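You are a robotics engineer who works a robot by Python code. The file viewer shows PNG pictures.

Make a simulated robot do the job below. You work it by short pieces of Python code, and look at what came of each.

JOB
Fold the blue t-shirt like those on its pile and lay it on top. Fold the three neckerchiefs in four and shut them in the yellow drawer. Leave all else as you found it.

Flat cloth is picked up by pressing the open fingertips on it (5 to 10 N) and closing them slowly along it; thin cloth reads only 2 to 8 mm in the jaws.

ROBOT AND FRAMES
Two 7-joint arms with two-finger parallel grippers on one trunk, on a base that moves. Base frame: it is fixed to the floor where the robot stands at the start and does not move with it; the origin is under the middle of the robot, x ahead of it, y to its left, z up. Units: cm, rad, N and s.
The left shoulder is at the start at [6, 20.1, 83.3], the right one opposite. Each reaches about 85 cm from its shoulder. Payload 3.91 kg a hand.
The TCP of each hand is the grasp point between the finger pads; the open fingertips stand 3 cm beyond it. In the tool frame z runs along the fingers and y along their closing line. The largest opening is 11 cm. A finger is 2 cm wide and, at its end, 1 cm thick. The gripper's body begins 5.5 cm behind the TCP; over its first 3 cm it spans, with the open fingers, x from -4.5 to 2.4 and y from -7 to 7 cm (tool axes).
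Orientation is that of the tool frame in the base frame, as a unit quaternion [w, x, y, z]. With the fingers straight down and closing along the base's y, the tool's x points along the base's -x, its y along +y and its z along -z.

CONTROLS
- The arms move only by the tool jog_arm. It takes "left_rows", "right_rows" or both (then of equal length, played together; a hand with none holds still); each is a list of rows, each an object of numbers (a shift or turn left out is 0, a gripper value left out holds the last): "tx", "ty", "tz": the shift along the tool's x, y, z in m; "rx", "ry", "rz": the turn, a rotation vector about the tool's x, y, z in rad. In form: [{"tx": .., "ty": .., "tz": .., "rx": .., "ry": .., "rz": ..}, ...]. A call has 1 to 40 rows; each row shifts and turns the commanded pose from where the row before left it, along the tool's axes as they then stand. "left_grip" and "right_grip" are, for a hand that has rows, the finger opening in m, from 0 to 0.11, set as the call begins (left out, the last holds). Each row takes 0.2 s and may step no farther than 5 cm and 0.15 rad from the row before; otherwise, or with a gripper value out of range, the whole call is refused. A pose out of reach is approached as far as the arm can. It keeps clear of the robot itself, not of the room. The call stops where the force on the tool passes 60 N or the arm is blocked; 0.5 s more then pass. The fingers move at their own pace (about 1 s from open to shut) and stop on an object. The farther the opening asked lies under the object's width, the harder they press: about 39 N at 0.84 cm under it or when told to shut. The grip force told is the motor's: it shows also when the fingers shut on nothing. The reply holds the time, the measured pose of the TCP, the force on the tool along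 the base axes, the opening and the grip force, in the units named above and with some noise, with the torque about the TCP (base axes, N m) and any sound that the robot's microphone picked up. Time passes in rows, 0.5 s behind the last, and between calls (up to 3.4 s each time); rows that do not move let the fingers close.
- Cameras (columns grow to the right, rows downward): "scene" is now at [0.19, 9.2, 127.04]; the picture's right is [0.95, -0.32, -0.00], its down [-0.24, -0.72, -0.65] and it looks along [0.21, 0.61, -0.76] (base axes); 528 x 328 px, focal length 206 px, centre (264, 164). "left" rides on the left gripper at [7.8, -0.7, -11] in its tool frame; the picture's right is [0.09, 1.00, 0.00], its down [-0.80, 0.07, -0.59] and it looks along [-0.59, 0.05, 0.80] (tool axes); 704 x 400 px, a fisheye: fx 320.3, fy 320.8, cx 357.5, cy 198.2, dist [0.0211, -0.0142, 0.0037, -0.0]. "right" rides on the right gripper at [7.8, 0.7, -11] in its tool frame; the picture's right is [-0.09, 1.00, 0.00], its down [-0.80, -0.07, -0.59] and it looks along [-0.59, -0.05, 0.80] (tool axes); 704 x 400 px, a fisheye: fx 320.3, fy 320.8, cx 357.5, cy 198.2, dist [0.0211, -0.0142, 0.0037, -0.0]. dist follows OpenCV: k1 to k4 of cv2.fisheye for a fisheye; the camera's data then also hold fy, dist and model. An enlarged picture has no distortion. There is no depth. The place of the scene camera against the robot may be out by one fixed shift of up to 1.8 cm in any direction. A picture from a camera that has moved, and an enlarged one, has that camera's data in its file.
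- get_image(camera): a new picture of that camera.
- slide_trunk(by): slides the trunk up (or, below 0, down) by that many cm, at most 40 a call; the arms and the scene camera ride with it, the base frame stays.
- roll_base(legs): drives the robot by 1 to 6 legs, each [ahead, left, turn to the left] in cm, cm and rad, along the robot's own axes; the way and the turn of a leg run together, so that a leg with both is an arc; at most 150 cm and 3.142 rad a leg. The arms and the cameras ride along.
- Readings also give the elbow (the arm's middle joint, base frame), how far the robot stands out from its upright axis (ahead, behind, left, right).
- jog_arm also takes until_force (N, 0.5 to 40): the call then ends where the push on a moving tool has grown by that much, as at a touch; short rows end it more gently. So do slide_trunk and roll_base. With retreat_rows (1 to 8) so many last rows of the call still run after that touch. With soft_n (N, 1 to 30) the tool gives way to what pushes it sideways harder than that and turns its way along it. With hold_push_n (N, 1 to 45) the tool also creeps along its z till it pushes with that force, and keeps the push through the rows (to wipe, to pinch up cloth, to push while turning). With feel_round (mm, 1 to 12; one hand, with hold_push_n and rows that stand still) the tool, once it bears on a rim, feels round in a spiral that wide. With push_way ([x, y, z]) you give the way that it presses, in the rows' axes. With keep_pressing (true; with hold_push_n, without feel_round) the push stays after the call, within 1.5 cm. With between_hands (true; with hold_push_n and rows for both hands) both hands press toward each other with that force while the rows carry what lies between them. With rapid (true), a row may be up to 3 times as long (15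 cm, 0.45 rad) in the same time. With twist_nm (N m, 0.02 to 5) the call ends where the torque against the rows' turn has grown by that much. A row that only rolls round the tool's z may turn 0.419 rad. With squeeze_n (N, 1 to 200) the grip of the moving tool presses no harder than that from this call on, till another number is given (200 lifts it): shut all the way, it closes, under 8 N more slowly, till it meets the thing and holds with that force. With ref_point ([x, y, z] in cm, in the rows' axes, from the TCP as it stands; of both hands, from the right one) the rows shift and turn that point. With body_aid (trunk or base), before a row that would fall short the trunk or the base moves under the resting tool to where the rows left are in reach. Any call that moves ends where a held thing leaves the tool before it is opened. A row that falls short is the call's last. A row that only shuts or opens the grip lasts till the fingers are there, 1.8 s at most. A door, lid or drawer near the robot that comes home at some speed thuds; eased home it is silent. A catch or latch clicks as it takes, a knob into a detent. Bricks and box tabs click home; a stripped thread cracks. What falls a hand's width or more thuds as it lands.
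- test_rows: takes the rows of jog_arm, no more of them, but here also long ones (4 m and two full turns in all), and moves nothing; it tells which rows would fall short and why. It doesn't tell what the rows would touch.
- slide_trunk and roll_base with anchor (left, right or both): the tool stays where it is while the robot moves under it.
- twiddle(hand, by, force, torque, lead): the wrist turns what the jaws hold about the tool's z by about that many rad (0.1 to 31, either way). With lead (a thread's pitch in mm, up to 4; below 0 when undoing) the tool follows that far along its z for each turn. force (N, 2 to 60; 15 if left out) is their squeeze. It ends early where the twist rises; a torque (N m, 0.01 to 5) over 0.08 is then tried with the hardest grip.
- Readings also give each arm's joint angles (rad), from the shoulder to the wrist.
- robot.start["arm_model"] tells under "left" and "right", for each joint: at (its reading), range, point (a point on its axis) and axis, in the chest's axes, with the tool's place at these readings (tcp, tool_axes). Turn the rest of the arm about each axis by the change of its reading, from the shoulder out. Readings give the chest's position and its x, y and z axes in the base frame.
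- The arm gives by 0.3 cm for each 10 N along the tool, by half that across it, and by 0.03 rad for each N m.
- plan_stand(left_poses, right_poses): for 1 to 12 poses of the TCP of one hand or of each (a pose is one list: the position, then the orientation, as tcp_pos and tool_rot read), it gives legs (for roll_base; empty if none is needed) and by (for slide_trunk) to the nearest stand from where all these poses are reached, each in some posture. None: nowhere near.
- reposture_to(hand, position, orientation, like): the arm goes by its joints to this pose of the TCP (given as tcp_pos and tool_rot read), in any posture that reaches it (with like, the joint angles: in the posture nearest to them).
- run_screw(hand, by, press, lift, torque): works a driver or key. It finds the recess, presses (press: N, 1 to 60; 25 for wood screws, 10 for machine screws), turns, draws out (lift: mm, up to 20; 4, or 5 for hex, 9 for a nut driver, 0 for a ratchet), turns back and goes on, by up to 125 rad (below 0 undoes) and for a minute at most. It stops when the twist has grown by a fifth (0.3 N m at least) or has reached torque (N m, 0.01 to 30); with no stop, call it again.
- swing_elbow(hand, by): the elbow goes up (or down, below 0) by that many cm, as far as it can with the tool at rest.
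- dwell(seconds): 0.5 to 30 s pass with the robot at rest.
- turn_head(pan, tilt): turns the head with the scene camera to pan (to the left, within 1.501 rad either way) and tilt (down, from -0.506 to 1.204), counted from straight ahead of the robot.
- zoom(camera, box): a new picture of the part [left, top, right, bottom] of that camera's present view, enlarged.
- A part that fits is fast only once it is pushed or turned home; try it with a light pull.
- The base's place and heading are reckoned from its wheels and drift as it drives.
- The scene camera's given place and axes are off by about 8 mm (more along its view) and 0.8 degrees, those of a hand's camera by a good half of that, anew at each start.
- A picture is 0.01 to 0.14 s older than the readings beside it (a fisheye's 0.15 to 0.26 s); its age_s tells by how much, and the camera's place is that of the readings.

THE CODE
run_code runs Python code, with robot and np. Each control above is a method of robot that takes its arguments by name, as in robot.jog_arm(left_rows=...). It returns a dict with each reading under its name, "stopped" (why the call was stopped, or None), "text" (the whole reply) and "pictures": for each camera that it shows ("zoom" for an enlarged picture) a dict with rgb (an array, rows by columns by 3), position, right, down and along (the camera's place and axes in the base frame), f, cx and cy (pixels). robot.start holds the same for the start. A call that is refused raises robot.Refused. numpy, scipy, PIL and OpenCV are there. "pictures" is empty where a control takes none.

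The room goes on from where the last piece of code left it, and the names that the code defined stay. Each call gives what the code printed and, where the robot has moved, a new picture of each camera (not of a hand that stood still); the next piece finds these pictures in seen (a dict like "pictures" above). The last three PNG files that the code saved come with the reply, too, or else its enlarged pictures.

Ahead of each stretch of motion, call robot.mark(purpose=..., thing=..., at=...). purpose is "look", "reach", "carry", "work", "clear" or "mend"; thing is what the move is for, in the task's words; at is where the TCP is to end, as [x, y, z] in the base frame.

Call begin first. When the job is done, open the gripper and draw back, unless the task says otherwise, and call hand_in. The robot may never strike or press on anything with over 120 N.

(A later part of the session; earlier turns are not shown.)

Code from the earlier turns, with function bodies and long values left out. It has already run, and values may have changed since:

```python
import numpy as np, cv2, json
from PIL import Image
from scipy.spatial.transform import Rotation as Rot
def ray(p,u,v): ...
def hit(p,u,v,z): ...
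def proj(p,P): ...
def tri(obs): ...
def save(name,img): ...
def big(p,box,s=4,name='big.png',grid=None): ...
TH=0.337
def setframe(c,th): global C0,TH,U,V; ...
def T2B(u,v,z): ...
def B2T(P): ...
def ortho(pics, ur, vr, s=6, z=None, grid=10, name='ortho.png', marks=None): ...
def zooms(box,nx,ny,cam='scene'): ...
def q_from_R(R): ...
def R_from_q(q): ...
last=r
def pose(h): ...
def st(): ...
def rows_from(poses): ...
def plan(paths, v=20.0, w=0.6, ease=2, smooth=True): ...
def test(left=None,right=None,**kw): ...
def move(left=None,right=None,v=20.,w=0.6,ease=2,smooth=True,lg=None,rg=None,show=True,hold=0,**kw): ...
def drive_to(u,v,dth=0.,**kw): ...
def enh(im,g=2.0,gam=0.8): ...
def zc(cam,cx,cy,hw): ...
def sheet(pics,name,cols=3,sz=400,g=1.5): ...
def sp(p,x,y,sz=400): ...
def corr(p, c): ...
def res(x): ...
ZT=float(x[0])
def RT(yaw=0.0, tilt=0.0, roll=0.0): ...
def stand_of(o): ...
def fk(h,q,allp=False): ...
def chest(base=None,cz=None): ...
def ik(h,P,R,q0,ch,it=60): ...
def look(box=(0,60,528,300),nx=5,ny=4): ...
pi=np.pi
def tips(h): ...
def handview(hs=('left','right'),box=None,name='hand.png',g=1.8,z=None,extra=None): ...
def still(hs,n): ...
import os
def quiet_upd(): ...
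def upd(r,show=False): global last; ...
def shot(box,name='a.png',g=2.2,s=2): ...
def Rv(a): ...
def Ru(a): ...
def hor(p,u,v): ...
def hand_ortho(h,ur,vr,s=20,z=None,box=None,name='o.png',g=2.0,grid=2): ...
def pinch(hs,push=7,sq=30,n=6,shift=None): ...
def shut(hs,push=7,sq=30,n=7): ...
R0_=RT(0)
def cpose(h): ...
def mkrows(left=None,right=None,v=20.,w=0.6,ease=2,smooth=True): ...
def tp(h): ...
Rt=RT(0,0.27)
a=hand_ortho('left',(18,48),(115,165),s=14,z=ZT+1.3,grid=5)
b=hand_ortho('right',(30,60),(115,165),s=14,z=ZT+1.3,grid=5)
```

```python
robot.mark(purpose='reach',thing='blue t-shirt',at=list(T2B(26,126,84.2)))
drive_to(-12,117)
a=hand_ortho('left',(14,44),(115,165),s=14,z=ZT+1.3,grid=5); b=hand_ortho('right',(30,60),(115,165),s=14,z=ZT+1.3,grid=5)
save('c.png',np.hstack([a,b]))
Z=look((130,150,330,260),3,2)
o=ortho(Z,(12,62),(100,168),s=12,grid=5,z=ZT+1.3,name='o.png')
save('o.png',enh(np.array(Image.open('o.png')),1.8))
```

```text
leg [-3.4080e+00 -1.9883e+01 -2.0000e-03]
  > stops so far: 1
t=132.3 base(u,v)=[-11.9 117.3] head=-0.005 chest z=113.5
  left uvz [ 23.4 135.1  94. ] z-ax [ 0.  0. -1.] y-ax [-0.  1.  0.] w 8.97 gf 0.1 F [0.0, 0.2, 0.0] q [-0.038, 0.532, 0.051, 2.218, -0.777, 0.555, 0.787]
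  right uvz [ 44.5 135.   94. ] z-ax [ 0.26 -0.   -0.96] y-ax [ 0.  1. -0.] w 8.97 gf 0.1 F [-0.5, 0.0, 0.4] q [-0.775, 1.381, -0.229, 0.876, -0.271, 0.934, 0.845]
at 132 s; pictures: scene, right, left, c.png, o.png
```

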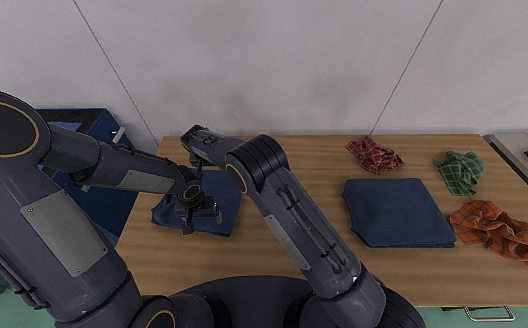

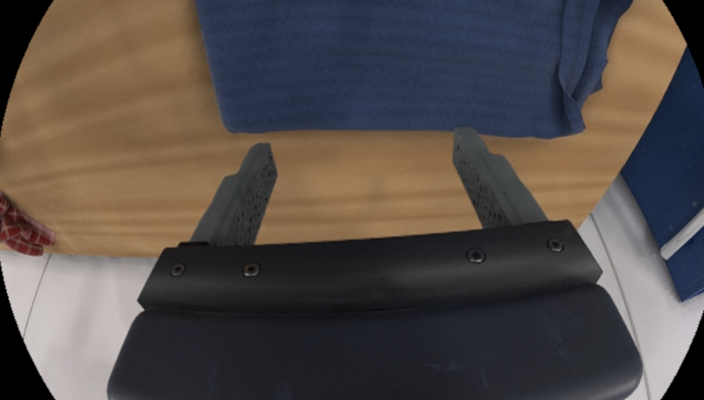

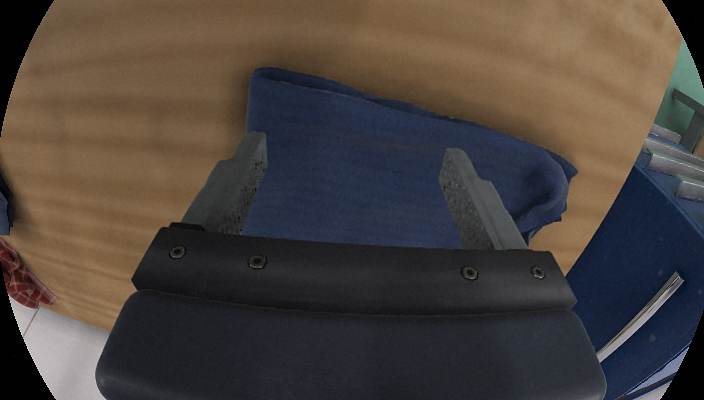

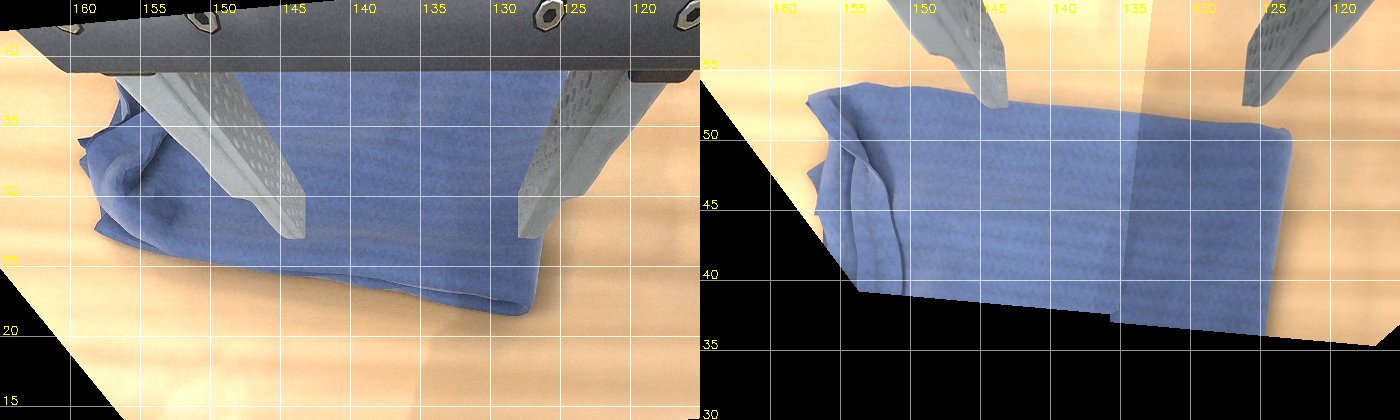

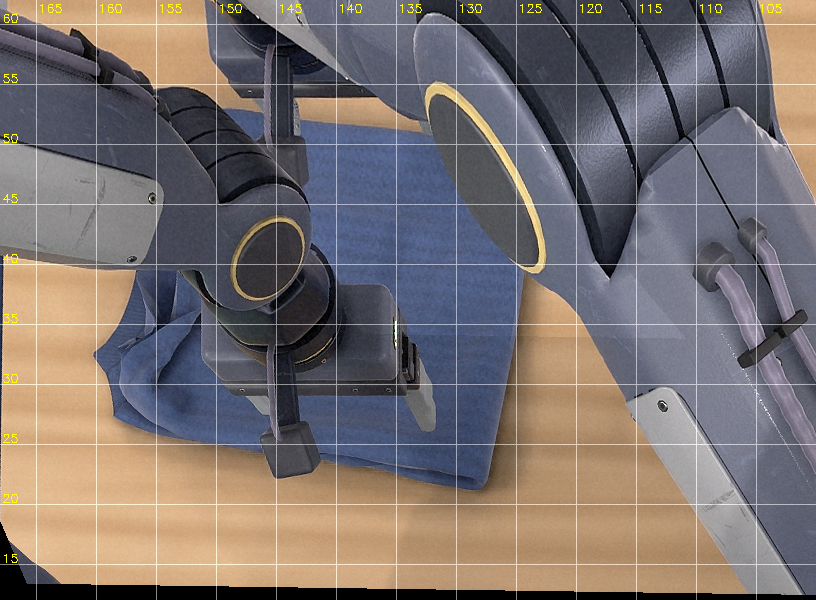

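```python
ax=np.array([0.15,0.989])
L0=np.array([26.0,126.6])+ax*1.7; R0=np.array([46.6,123.4])+ax*1.7
RP_=RT(-0.15,0,0.14)
print(Rot.from_rotvec([0,0,-TH]).as_matrix()@RP_)
# test the later carry in base-relative terms
def pair(c,ang,half,z,roll=0.):
    # ang: direction from left hand to right hand (0 = +u)
    d=np.array([np.cos(ang),np.sin(ang)]); R=RT(ang,0,roll)
    return (T2B(*(np.array(c)-half*d),z),R),(T2B(*(np.array(c)+half*d),z),R)
half=np.linalg.norm(R0-L0)/2
seq=[pair((L0+R0)/2,-0.15,half,84.3,0.14),pair((36,126),-0.15,half,104),pair((35,124),-0.5,half,121),pair((33,120),-1.57,half,124),pair((32,118),-2.4,half,125),pair((31,116),-pi,half,125),pair((31,104),-pi,half,104),pair((31,98),-pi,half,88,-0.3)]
test(left=[s[0] for s in seq],right=[s[1] for s in seq])
```

```text
[[-0.98877108  0.14797603  0.02085306]
 [ 0.14943813  0.97909694  0.1379762 ]
 [ 0.          0.13954311 -0.990216  ]]
TEST(40 rows): left hand would fall short: row 40 (row 40: joint 4 at its end (1 is at the shoulder); short by 0.9 cm and 0.017 rad; no clear posture reaches the last pose from here; it does with the base 7.1 cm ahead and -7.1 to the left and the trunk moved by -30.0; with body_aid the robot looks for a place from which the rows are in reach)
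right hand would fall short: row 29, 30, 31, 32, 33 (row 29: the arm would meet the robot's body; short by 0.7 cm and 0.07 rad; another posture of the arm reaches the last pose; with body_aid the robot looks for a place from which the rows are in reach)
at 132 s; pictures: scene
```

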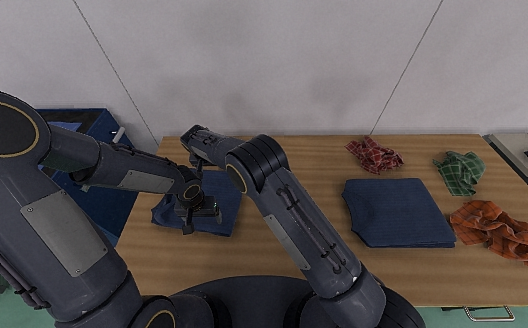

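```python
for cu,cv_,zz in [(35,113,123),(35,108,123),(38,110,123),(33,106,123),(31,108,123)]:
    seq=[pair((L0+R0)/2,-0.15,half,84.3,0.14),pair((36,126),-0.15,half,104),pair((36,124),-0.5,half,121),pair((37,119),-1.57,half,zz),pair((cu+1,cv_+3),-2.4,half,zz),pair((cu,cv_),-pi,half,zz),pair((cu,cv_-3),-pi,half,108)]
    print(cu,cv_,zz,end=' '); _=test(left=[s[0] for s in seq],right=[s[1] for s in seq])
```

```text
35 113 123 TEST(40 rows): every row is in reach
35 108 123 TEST(40 rows): left hand would fall short: row 35, 36, 37, 38 (row 35: joint 6 at its end (1 is at the shoulder); short by 1.5 cm and 0.105 rad; no clear posture reaches the last pose from here; it does with the base 10.0 cm ahead and 0.0 to the left; it does with the tool turned by [-0.122, -0.227, 0.0] rad about the base axes; with body_aid the robot looks for a place from which the rows are in reach)
38 110 123 TEST(40 rows): left hand would fall short: row 33, 34, 35, 36, 37, 38, 39 (row 33: joint 6 at its end (1 is at the shoulder); short by 1.4 cm and 0.087 rad; no clear posture reaches the last pose from here; it does with the base 10.0 cm ahead and 0.0 to the left; it does with the tool turned by [-0.122, -0.227, 0.0] rad about the base axes; with body_aid the robot looks for a place from which the rows are in reach)
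33 106 123 TEST(40 rows): left hand would fall short: row 36, 37 (row 36: joint 6 at its end (1 is at the shoulder); short by 0.9 cm and 0.087 rad; no clear posture reaches the last pose from here; it does with the base 0.0 cm ahead and -10.0 to the left; it does with the tool turned by [-0.122, -0.227, 0.0] rad about the base axes; with body_aid the robot looks for a place from which the rows are in reach)
31 108 123 TEST(40 rows): right hand would fall short: row 36, 37, 38, 39 (row 36: the arm would meet the robot's body; short by 0.2 cm and 0.105 rad; another posture of the arm reaches the last pose; with body_aid the robot looks for a place from which the rows are in reach)
at 132 s; pictures: scene
```

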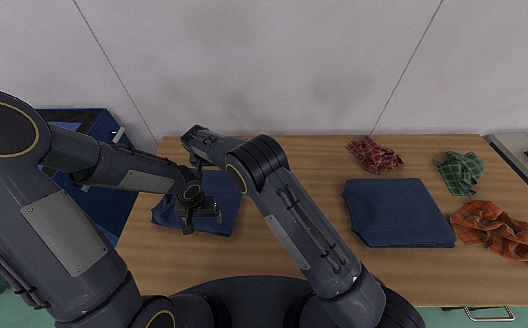

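```python
move(left=[(T2B(*L0,86.8),RP_)],right=[(T2B(*R0,86.8),RP_)],lg=5,rg=5,v=14)
HV=handview(z=ZT+1.3)
```

```text
> stops so far: 1
t=134.1 base(u,v)=[-11.9 117.3] head=-0.005 chest z=113.5
  left uvz [ 26.2 128.3  86.8] z-ax [ 0.02  0.14 -0.99] y-ax [0.15 0.98 0.14] w 4.97 gf 0.1 F [-0.1, 0.3, 0.3] q [-0.335, 0.911, -0.073, 2.042, -0.965, 0.511, 1.059]
  right uvz [ 46.9 125.1  86.8] z-ax [ 0.02  0.14 -0.99] y-ax [0.14 0.98 0.14] w 5.05 gf 0.1 F [0.0, 0.0, 0.3] q [-0.438, 1.384, -0.096, 0.922, -0.138, 0.904, 0.644]
at 134 s; pictures: scene, right, left, hand.png
```

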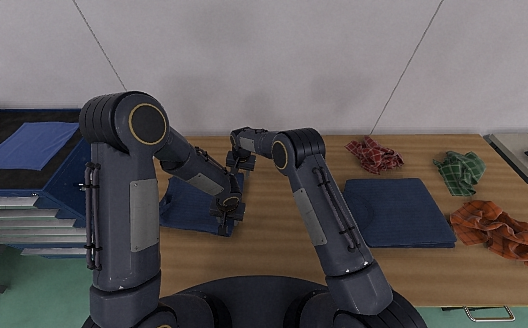

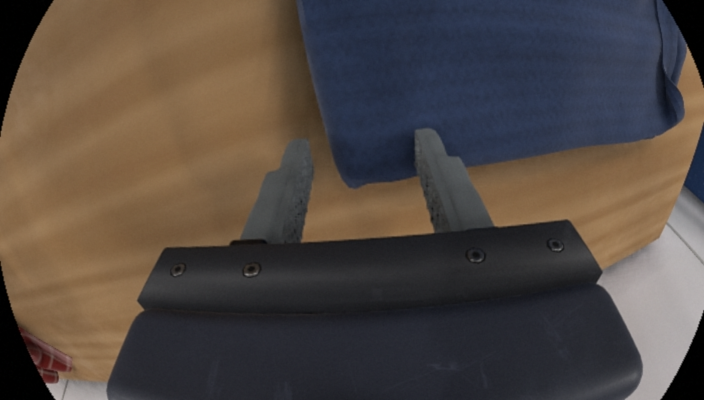

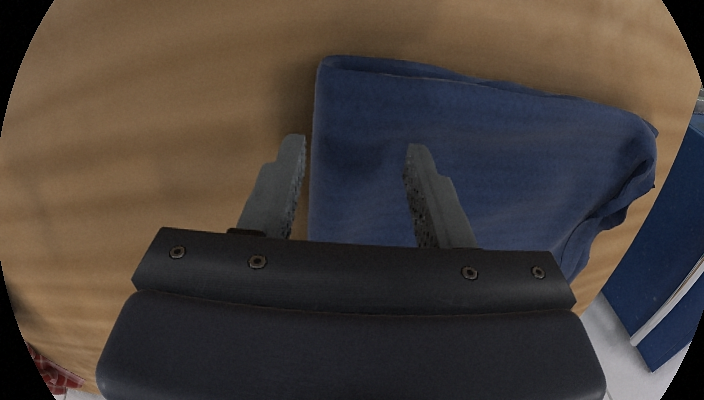

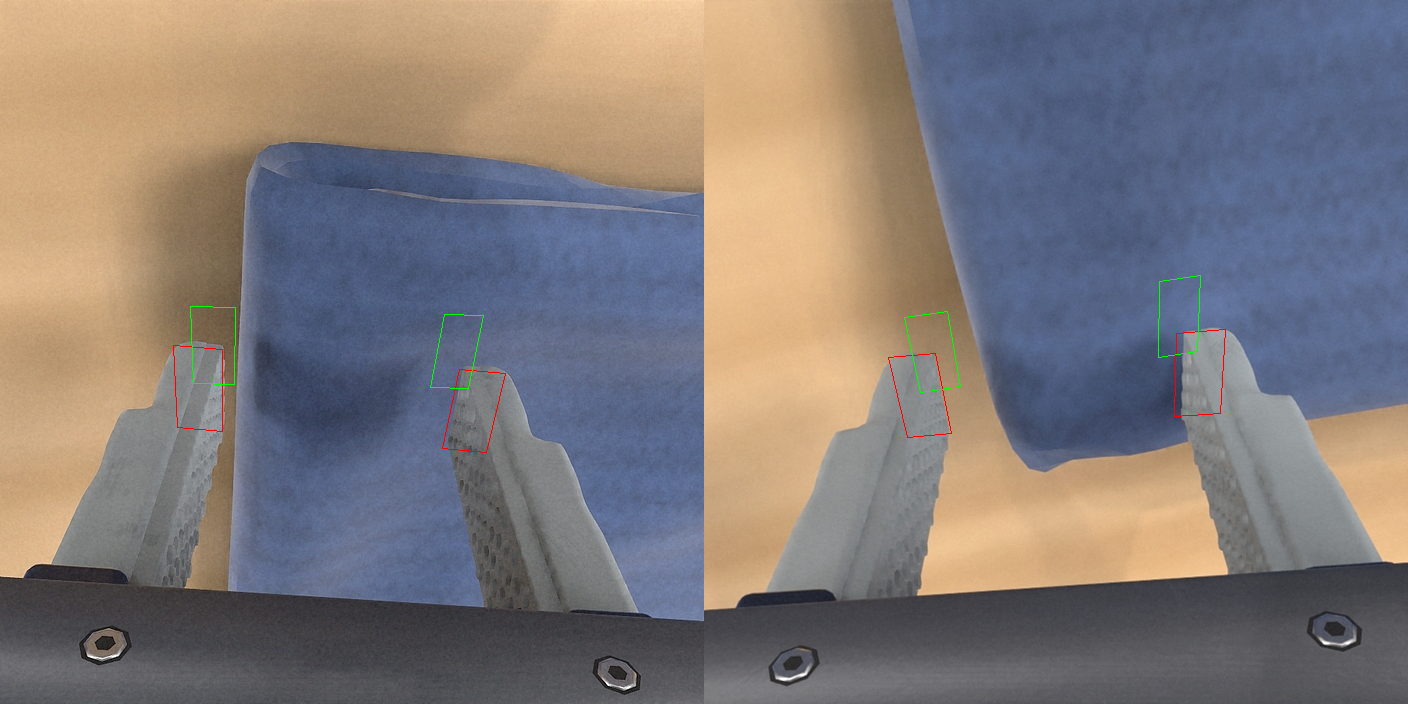

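```python
L0=np.array([25.9,128.35]); R0=np.array([47.0,125.55])
move(left=[(T2B(*L0,84.5),RP_)],right=[(T2B(*R0,84.5),RP_)],v=8,show=False)
pinch(('left','right'),push=8,n=6)
shut(('left','right'),push=8,sq=7.5,n=8)
shut(('left','right'),push=5,sq=35,n=3)
HV=handview()
```

```text
> stops so far: 1
  > stops so far: 1
t=136.9 base(u,v)=[-11.9 117.3] head=-0.005 chest z=113.5
  left uvz [ 25.9 128.4  83.5] z-ax [ 0.02  0.14 -0.99] y-ax [0.15 0.98 0.14] w 4.95 gf 0.0 F [-0.5, -0.3, 7.8] q [-0.365, 1.019, -0.145, 2.021, -1.026, 0.419, 1.136]
  right uvz [ 47.  125.7  83.5] z-ax [ 0.02  0.14 -0.99] y-ax [0.15 0.98 0.14] w 5.05 gf 0.0 F [0.1, 0.0, 4.0] q [-0.428, 1.471, -0.098, 0.857, -0.136, 0.88, 0.649]
  > stops so far: 1
t=140.9 base(u,v)=[-11.9 117.3] head=-0.005 chest z=113.5
  left uvz [ 26.  128.6  83.5] z-ax [ 0.02  0.14 -0.99] y-ax [0.14 0.98 0.15] w 2.5 gf 4.6 F [-0.5, 2.0, 8.7] q [-0.363, 1.016, -0.148, 2.019, -1.023, 0.422, 1.133]
  right uvz [ 47.  125.8  83.6] z-ax [ 0.02  0.14 -0.99] y-ax [0.15 0.98 0.14] w 2.42 gf 4.5 F [-0.4, 0.6, 8.5] q [-0.429, 1.475, -0.098, 0.85, -0.136, 0.885, 0.649]
  > stops so far: 1
t=142.5 base(u,v)=[-11.9 117.3] head=-0.005 chest z=113.5
  left uvz [ 26.  128.5  83.9] z-ax [ 0.02  0.15 -0.99] y-ax [0.15 0.98 0.15] w 0.82 gf 30.1 F [0.6, 1.5, 11.8] q [-0.365, 1.007, -0.141, 2.023, -1.018, 0.431, 1.126]
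  right uvz [ 47.1 125.8  83.8] z-ax [ 0.02  0.14 -0.99] y-ax [0.15 0.98 0.14] w 0.78 gf 32.0 F [-0.7, 0.1, 8.2] q [-0.431, 1.473, -0.099, 0.846, -0.134, 0.895, 0.651]
at 143 s; pictures: scene, right, left, hand.png
```

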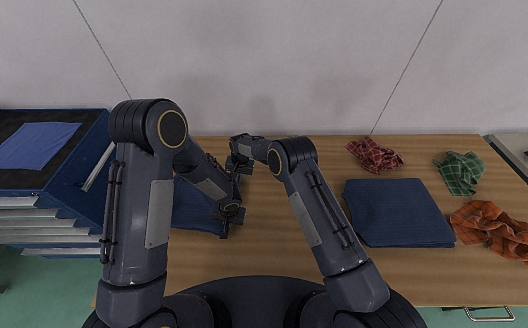

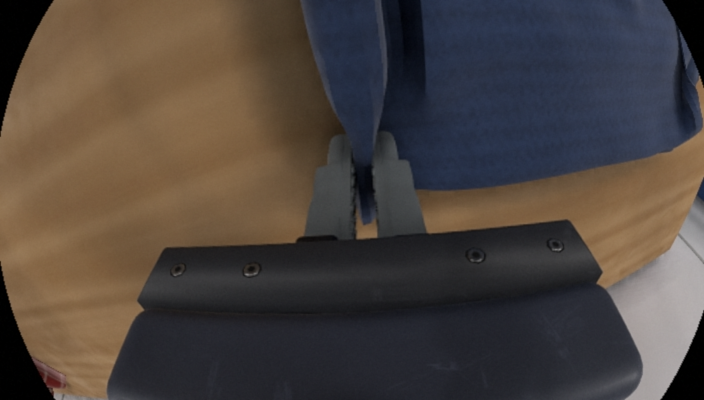

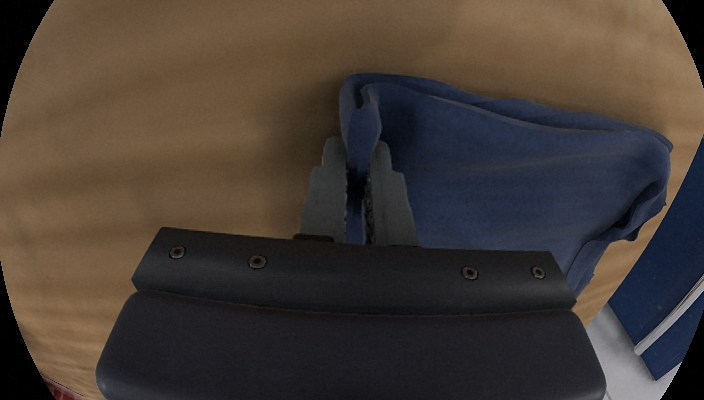

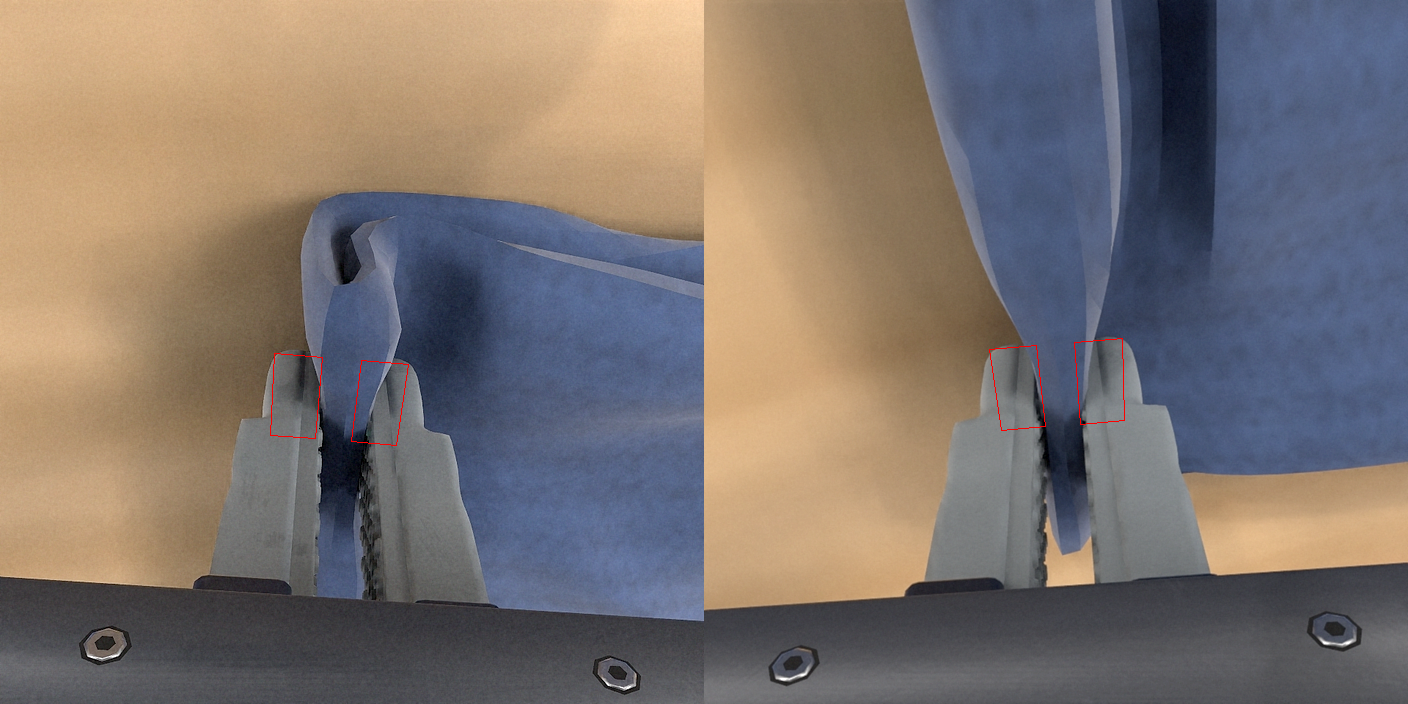

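```python
l,r_=tp('left'),tp('right'); half=np.linalg.norm((r_-l)[:2])/2; a0=np.arctan2(*(r_-l)[1::-1]); c0=(l+r_)[:2]/2
print(half,a0,c0)
robot.mark(purpose='carry',thing='blue t-shirt',at=list(T2B(31,50,88)))
seq=[pair(c0+np.array([0.3,2]),a0,half,93,0.05),pair(c0+np.array([0.3,3]),a0,half,106),pair((36.5,127),a0-0.1,half,120),pair((37,123),-0.8,half,123),pair((37,119),-1.57,half,123)]
move(left=[s[0] for s in seq],right=[s[1] for s in seq],v=15,w=0.45)
z=shot([170,70,370,250])
```

```text
10.622218459436802 -0.12566566716438304 [ 36.52281055 127.12152824]
  > right hand out of reach, approached as far as the arm can: row 13 (row 13: joint 4 at its end (1 is at the shoulder); short by 1.8 cm and 0.017 rad)
  > stops so far: 1
t=147.6 base(u,v)=[-11.9 117.3] head=-0.005 chest z=113.5
  left uvz [ 26.1 129.8 119.1] z-ax [-0.   -0.01 -1.  ] y-ax [ 0.2   0.98 -0.01] w 0.75 gf 32.2 F [0.5, 0.2, -0.9] q [-0.178, 0.192, 0.328, 1.749, -0.365, 1.393, 0.403]
  right uvz [ 47.  126.2 117.3] z-ax [ 0. -0. -1.] y-ax [ 0.2   0.98 -0.  ] w 0.75 gf 32.0 F [-0.6, 0.1, -0.3] q [-0.586, 1.356, 0.838, 0.04, -1.14, 1.944, 0.724]
at 148 s; pictures: scene, right, left, a.png
```

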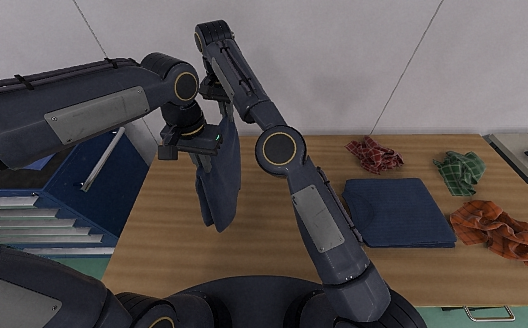

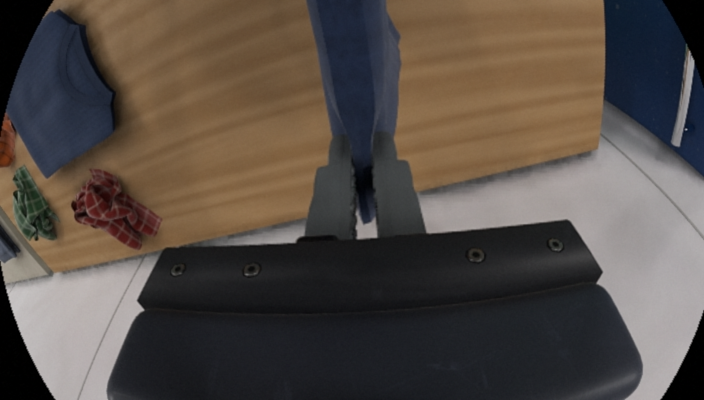

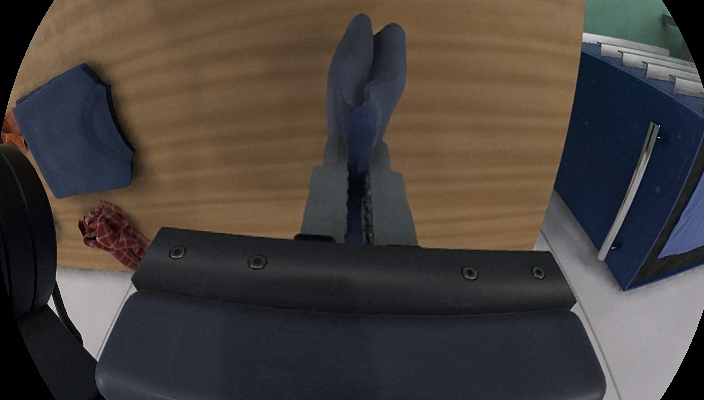

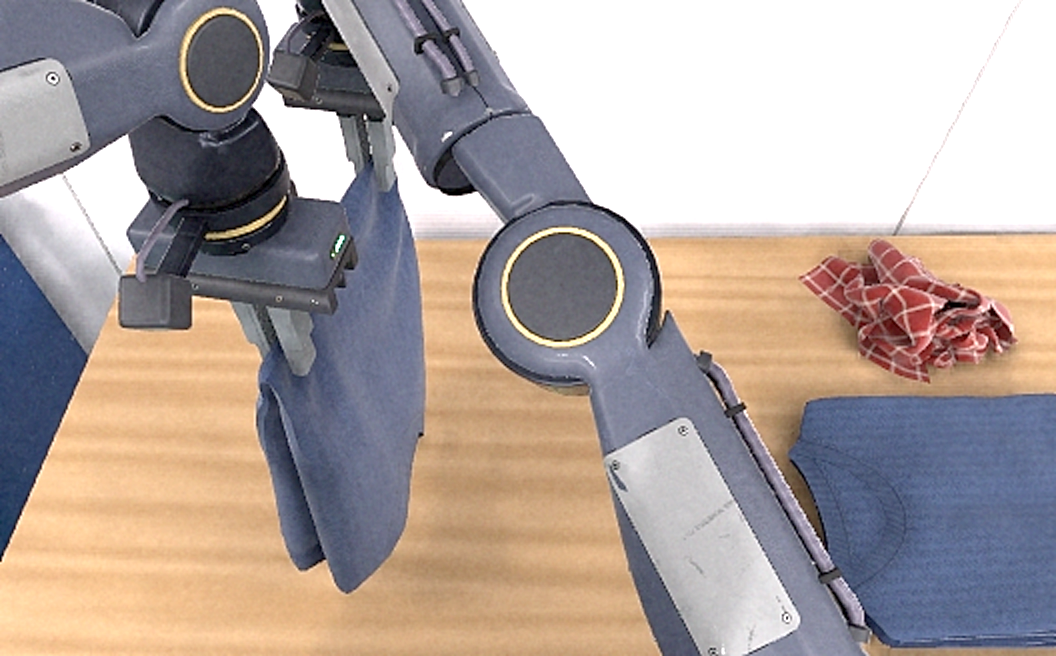

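```python
seqA=[pair((35.5,123),-0.6,half,120),pair((36.5,119),-1.57,half,122),pair((36,116),-2.4,half,123),pair((35,113),-pi,half,123)]
_=test(left=[s[0] for s in seqA],right=[s[1] for s in seqA])
seq=seqA+[pair((35,109),-pi,half,114),pair((35,101),-pi,half,105)]
_=test(left=[s[0] for s in seq],right=[s[1] for s in seq])
```

```text
TEST(25 rows): every row is in reach
TEST(30 rows): every row is in reach
at 149 s; pictures: scene
```

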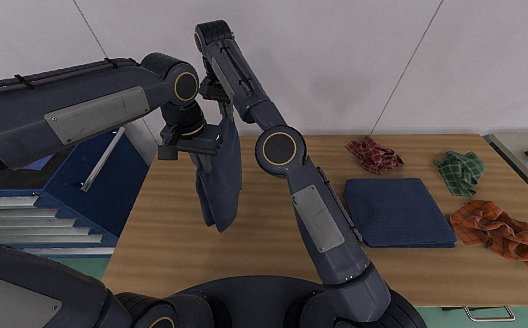

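```python
move(left=[s[0] for s in seqA],right=[s[1] for s in seqA],v=15,w=0.5)
z=shot([170,60,370,250])
```

```text
> stops so far: 1
t=156.5 base(u,v)=[-11.9 117.3] head=-0.005 chest z=113.5
  left uvz [ 45.6 113.  123. ] z-ax [ 0.    0.01 -1.  ] y-ax [-0.   -1.   -0.01] w 0.7 gf 33.0 F [-0.5, -0.1, -0.5] q [-0.473, 1.122, 0.632, 0.332, -0.871, 1.951, -2.555]
  right uvz [ 24.3 112.8 122.9] z-ax [-0.  0. -1.] y-ax [-0. -1. -0.] w 0.7 gf 33.5 F [0.4, 0.4, -0.4] q [-1.602, 0.979, -1.74, 1.602, 0.623, 1.656, 3.011]
at 157 s; pictures: scene, right, left, a.png
```

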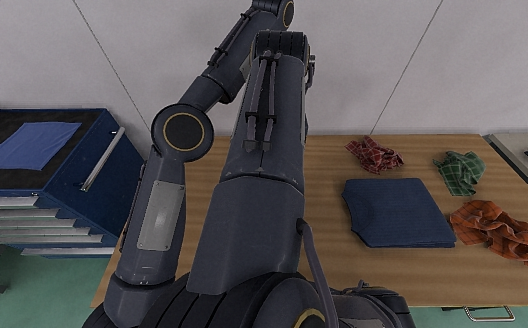

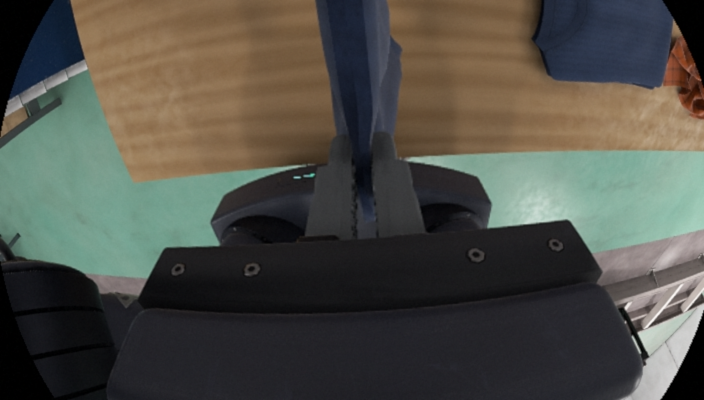

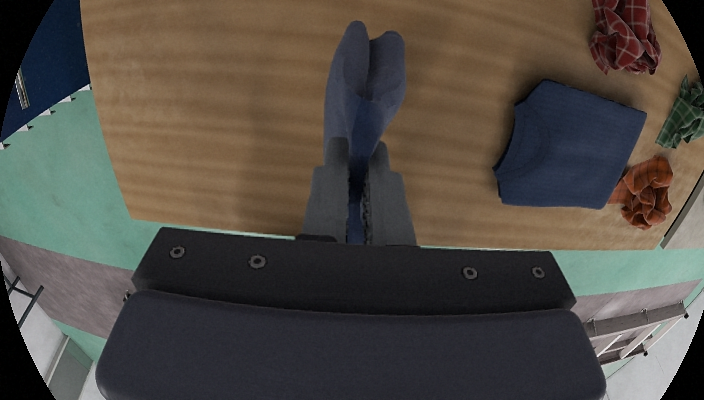

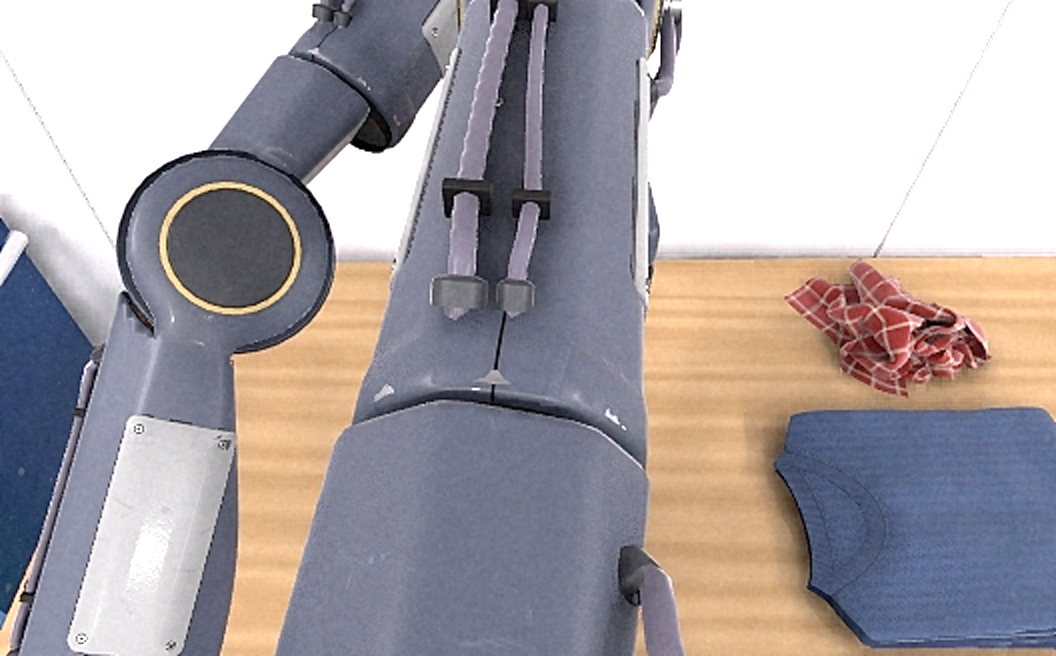

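```python
Z=look((330,165,470,255),2,2)
o=ortho(Z,(10,52),(40,90),s=14,grid=5,z=ZT+3,name='o.png'); a=enh(np.array(Image.open('o.png')),1.8); os.remove('o.png')
b=hand_ortho('left',(10,52),(40,90),s=14,z=ZT+3,grid=5,box=[480,60,680,230])
save('a.png',np.hstack([a,b]))
print(last['right_elbow'],B2T(last['right_elbow']))
```

```text
[12.1, 145.9, 140.8] [ -6.79299466 116.78440366 140.8       ]
at 157 s; pictures: a.png
```

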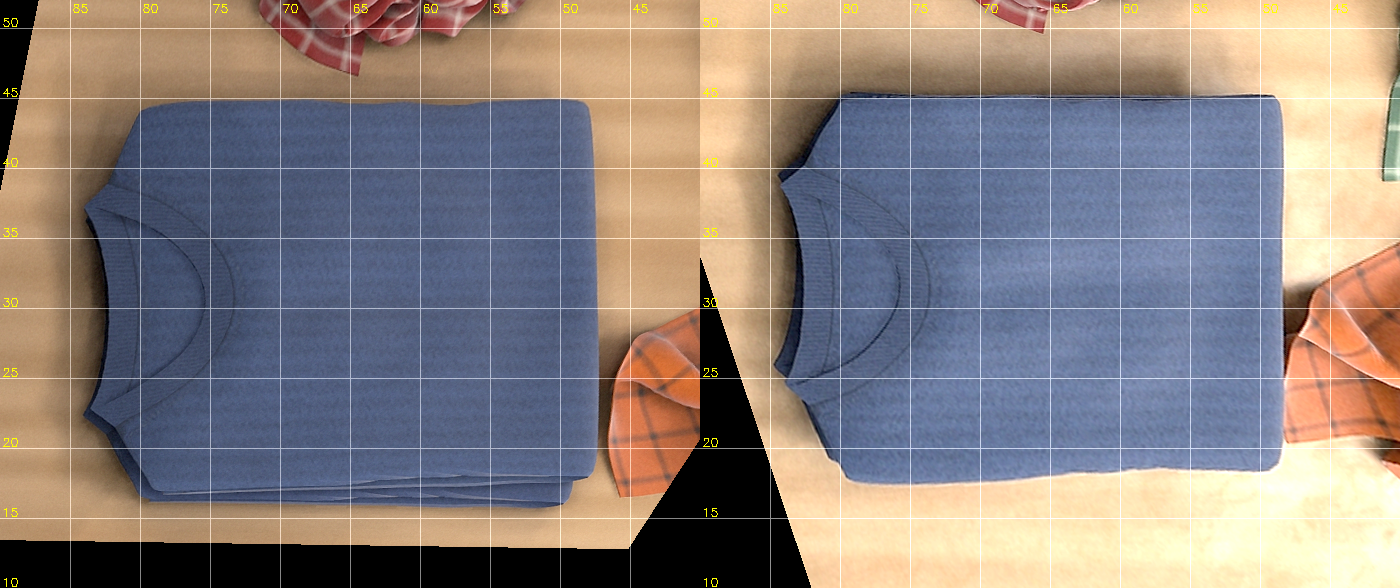

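```python
drive_to(-15.5,88.9,dth=-0.005)
a=hand_ortho('left',(5,60),(40,100),s=10,z=ZT+3,grid=5,box=[250,0,620,240])
b=hand_ortho('right',(5,60),(40,100),s=10,z=ZT+3,grid=5,box=[250,0,620,240])
save('a.png',np.hstack([a,b]))
```

```text
leg [ -3.493 -28.445  -0.   ]
  > stops so far: 1
t=159.5 base(u,v)=[-15.3  88.4] head=0.008 chest z=113.5
  left uvz [ 42.2  84.9 122.9] z-ax [ 0.    0.01 -1.  ] y-ax [ 0.   -1.   -0.01] w 0.7 gf 32.7 F [-0.4, 0.2, -0.7] q [-0.475, 1.126, 0.632, 0.33, -0.873, 1.951, -2.555]
  right uvz [ 20.8  84.6 122.9] z-ax [-0.  0. -1.] y-ax [ 0.01 -1.   -0.  ] w 0.7 gf 33.8 F [0.6, 0.2, -0.2] q [-1.602, 0.979, -1.742, 1.602, 0.623, 1.656, 3.012]
at 162 s; pictures: scene, right, left, a.png
```

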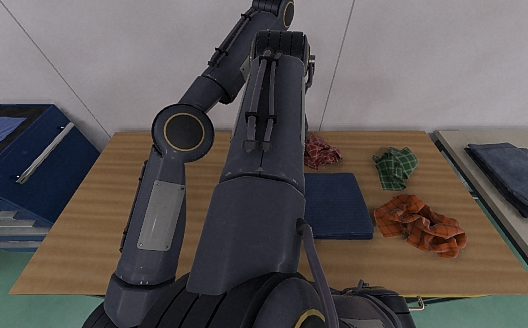

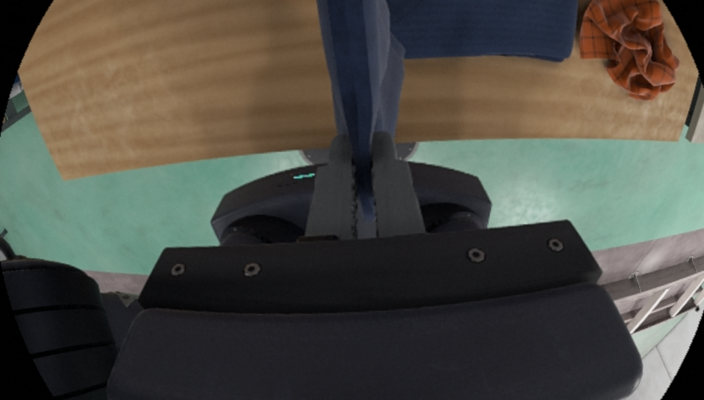

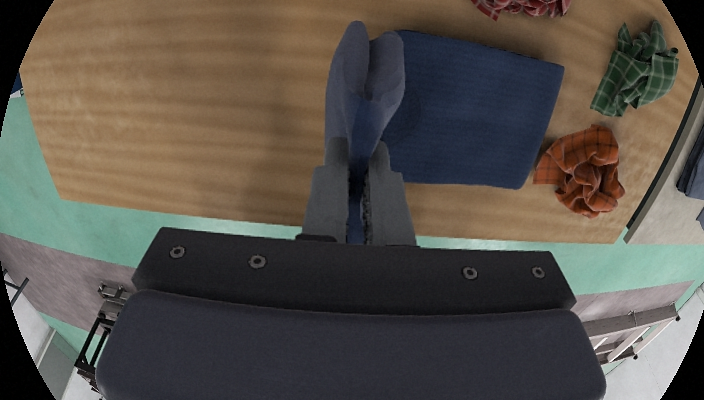

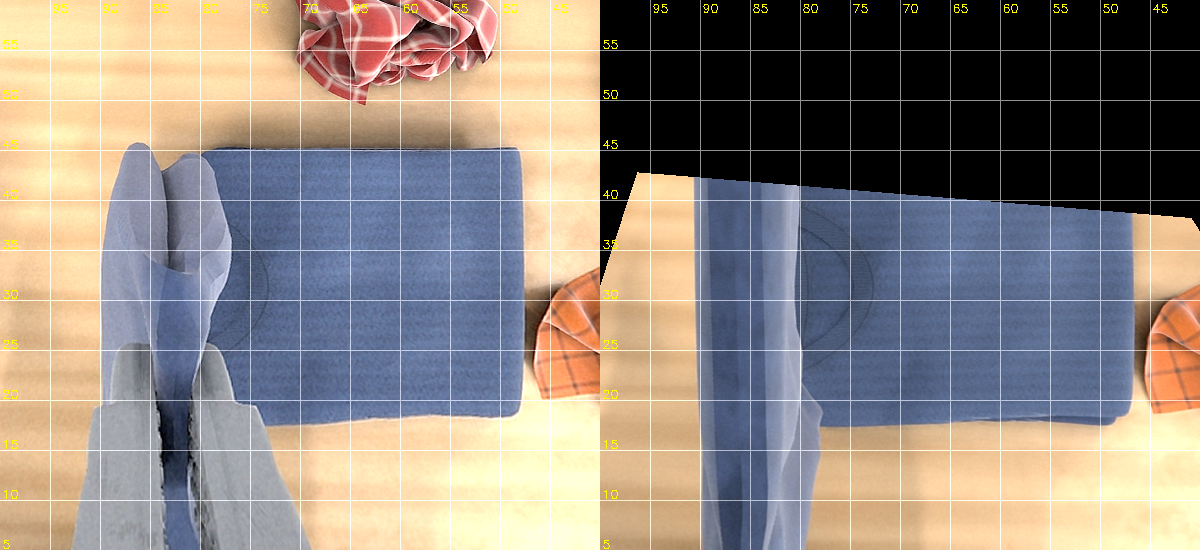

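```python
seq=[pair((31.5,81.3),-pi,half,118.8),pair((31.5,76.5),-pi,half,113.5),pair((31.5,71.5),-pi,half,107)]
o=test(left=[s[0] for s in seq],right=[s[1] for s in seq])
if 'every row' in o['text']:
    move(left=[s[0] for s in seq],right=[s[1] for s in seq],v=10)
    a=hand_ortho('left',(5,60),(40,100),s=10,z=ZT+3,grid=5,box=[150,0,620,240])
    b=hand_ortho('right',(5,60),(40,100),s=10,z=ZT+3,grid=5,box=[150,0,620,240])
    save('a.png',np.hstack([a,b]))
```

```text
TEST(6 rows): every row is in reach
  > stops so far: 1
t=164.9 base(u,v)=[-15.3  88.4] head=0.008 chest z=113.5
  left uvz [ 42.1  71.5 107. ] z-ax [-0. -0. -1.] y-ax [-0. -1.  0.] w 0.7 gf 32.7 F [-0.3, 0.1, -0.2] q [-0.653, 1.548, 0.583, 0.04, -0.859, 1.773, -2.498]
  right uvz [ 20.9  71.5 107. ] z-ax [-0.  0. -1.] y-ax [ 0. -1. -0.] w 0.7 gf 33.4 F [0.7, -0.1, 0.4] q [-1.326, 0.991, -1.656, 2.068, 0.731, 1.155, 2.52]
at 166 s; pictures: scene, right, left, a.png
```

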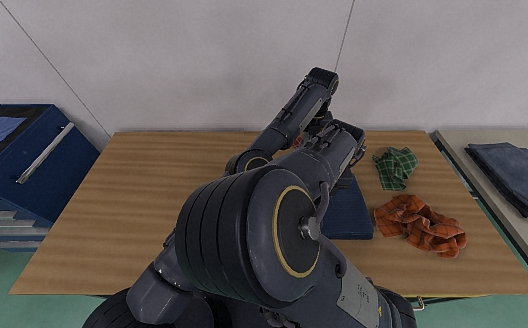

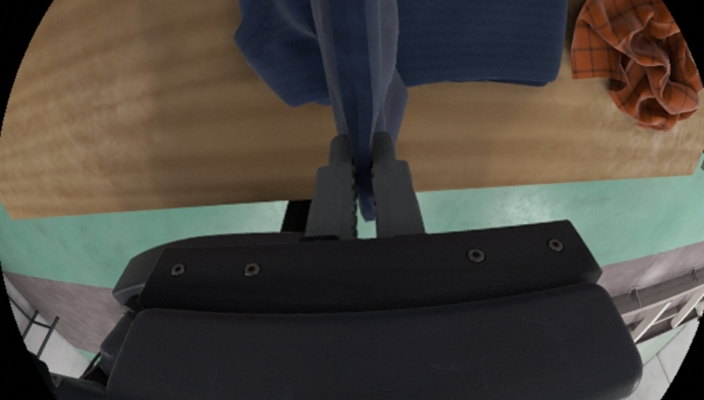

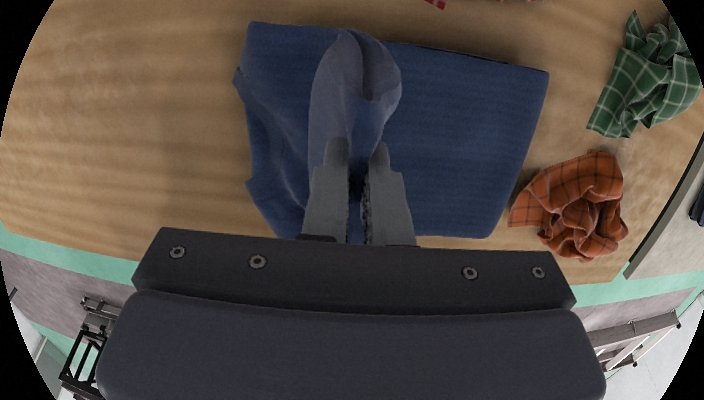

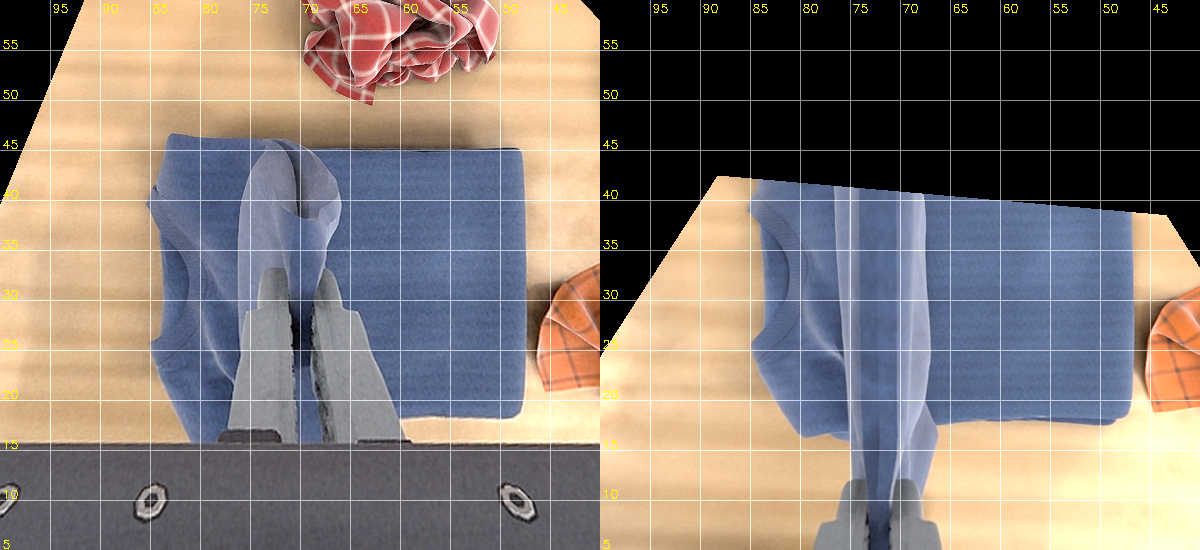

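```python
upd(robot.roll_base(legs=[[3.5,-22,0]],anchor='both'),show=True)
seq=[pair((31.5,64),-pi,half,101.5,-0.1),pair((31.5,56.5),-pi,half,94.5,-0.2),pair((31.5,51.5),-pi,half,89.6,-0.3)]
print(Rot.from_rotvec([0,0,-TH]).as_matrix()@seq[-1][0][1])
o=test(left=[s[0] for s in seq],right=[s[1] for s in seq])
```

```text
> stops so far: 1
  > cut short: leg 1
t=168.9 base(u,v)=[-13.1  75.8] head=-0.003 chest z=113.5
  left uvz [ 42.1  71.4 107. ] z-ax [-0. -0. -1.] y-ax [-0. -1.  0.] w 0.7 gf 32.8 F [-0.3, -0.1, -0.2] q [-0.227, 1.079, 0.646, 1.025, -0.843, 1.464, -2.281]
  right uvz [ 20.8  71.5 107. ] z-ax [-0.  0. -1.] y-ax [-0. -1. -0.] w 0.7 gf 33.8 F [0.5, 0.1, -0.1] q [-1.588, 1.147, -1.545, 2.004, 0.853, 1.262, 2.857]
[[ 1.00000000e+00  1.48992753e-16 -6.02887521e-17]
 [ 1.69044858e-16 -9.55336489e-01  2.95520207e-01]
 [ 0.00000000e+00 -2.95520207e-01 -9.55336489e-01]]
TEST(7 rows): left hand would fall short: row 5, 6, 7 (row 5: joint 4 at its end (1 is at the shoulder); short by 0.6 cm and 0.0 rad; no clear posture reaches the last pose from here; it does with the base 0.0 cm ahead and -20.0 to the left; with body_aid the robot looks for a place from which the rows are in reach)
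at 169 s; pictures: scene
```

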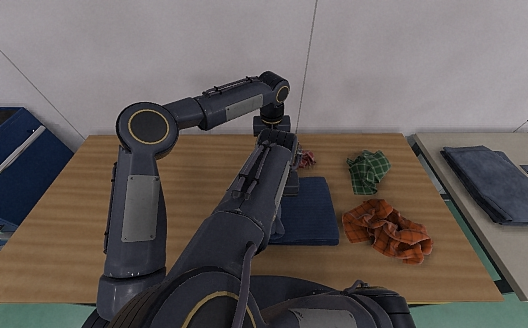

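```python
upd(robot.roll_base(legs=[[0,-9.5,0]]),show=True)
seq=[pair((31.5,58.5),-pi,half,99,-0.05),pair((31.5,54.5),-pi,half,93,-0.1),pair((31.5,51.8),-pi,half,89.6,-0.15)]
o=test(left=[s[0] for s in seq],right=[s[1] for s in seq])
if 'every row' in o['text']:
    move(left=[s[0] for s in seq],right=[s[1] for s in seq],v=10)
    a=hand_ortho('left',(5,60),(40,100),s=10,z=ZT+4,grid=5,box=[0,0,620,240])
    b=hand_ortho('right',(5,60),(40,100),s=10,z=ZT+4,grid=5,box=[0,0,620,240])
    save('a.png',np.hstack([a,b]))
```

```text
> stops so far: 1
t=170.9 base(u,v)=[-13.3  66.4] head=0.002 chest z=113.5
  left uvz [ 42.1  61.8 107. ] z-ax [-0. -0. -1.] y-ax [-0. -1.  0.] w 0.7 gf 32.9 F [-0.2, 0.2, -0.3] q [-0.227, 1.079, 0.646, 1.023, -0.843, 1.464, -2.281]
  right uvz [ 20.8  61.9 107. ] z-ax [-0.  0. -1.] y-ax [-0. -1. -0.] w 0.7 gf 33.1 F [0.2, 0.2, -0.1] q [-1.587, 1.145, -1.545, 2.005, 0.852, 1.262, 2.855]
TEST(6 rows): every row is in reach
  > stops so far: 1
t=174.7 base(u,v)=[-13.3  66.4] head=0.002 chest z=113.5
  left uvz [42.2 51.8 89.6] z-ax [ 0.    0.15 -0.99] y-ax [-0.   -0.99 -0.15] w 0.7 gf 32.8 F [-0.4, 0.3, 0.6] q [-0.463, 1.578, 0.494, 0.609, -0.934, 1.412, -2.239]
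  right uvz [20.9 51.9 89.6] z-ax [ 0.    0.15 -0.99] y-ax [ 0.   -0.99 -0.15] w 0.7 gf 33.8 F [0.4, -0.1, 1.8] q [-0.949, 1.171, -1.117, 2.241, 1.401, 0.794, 2.028]
at 175 s; pictures: scene, right, left, a.png
```

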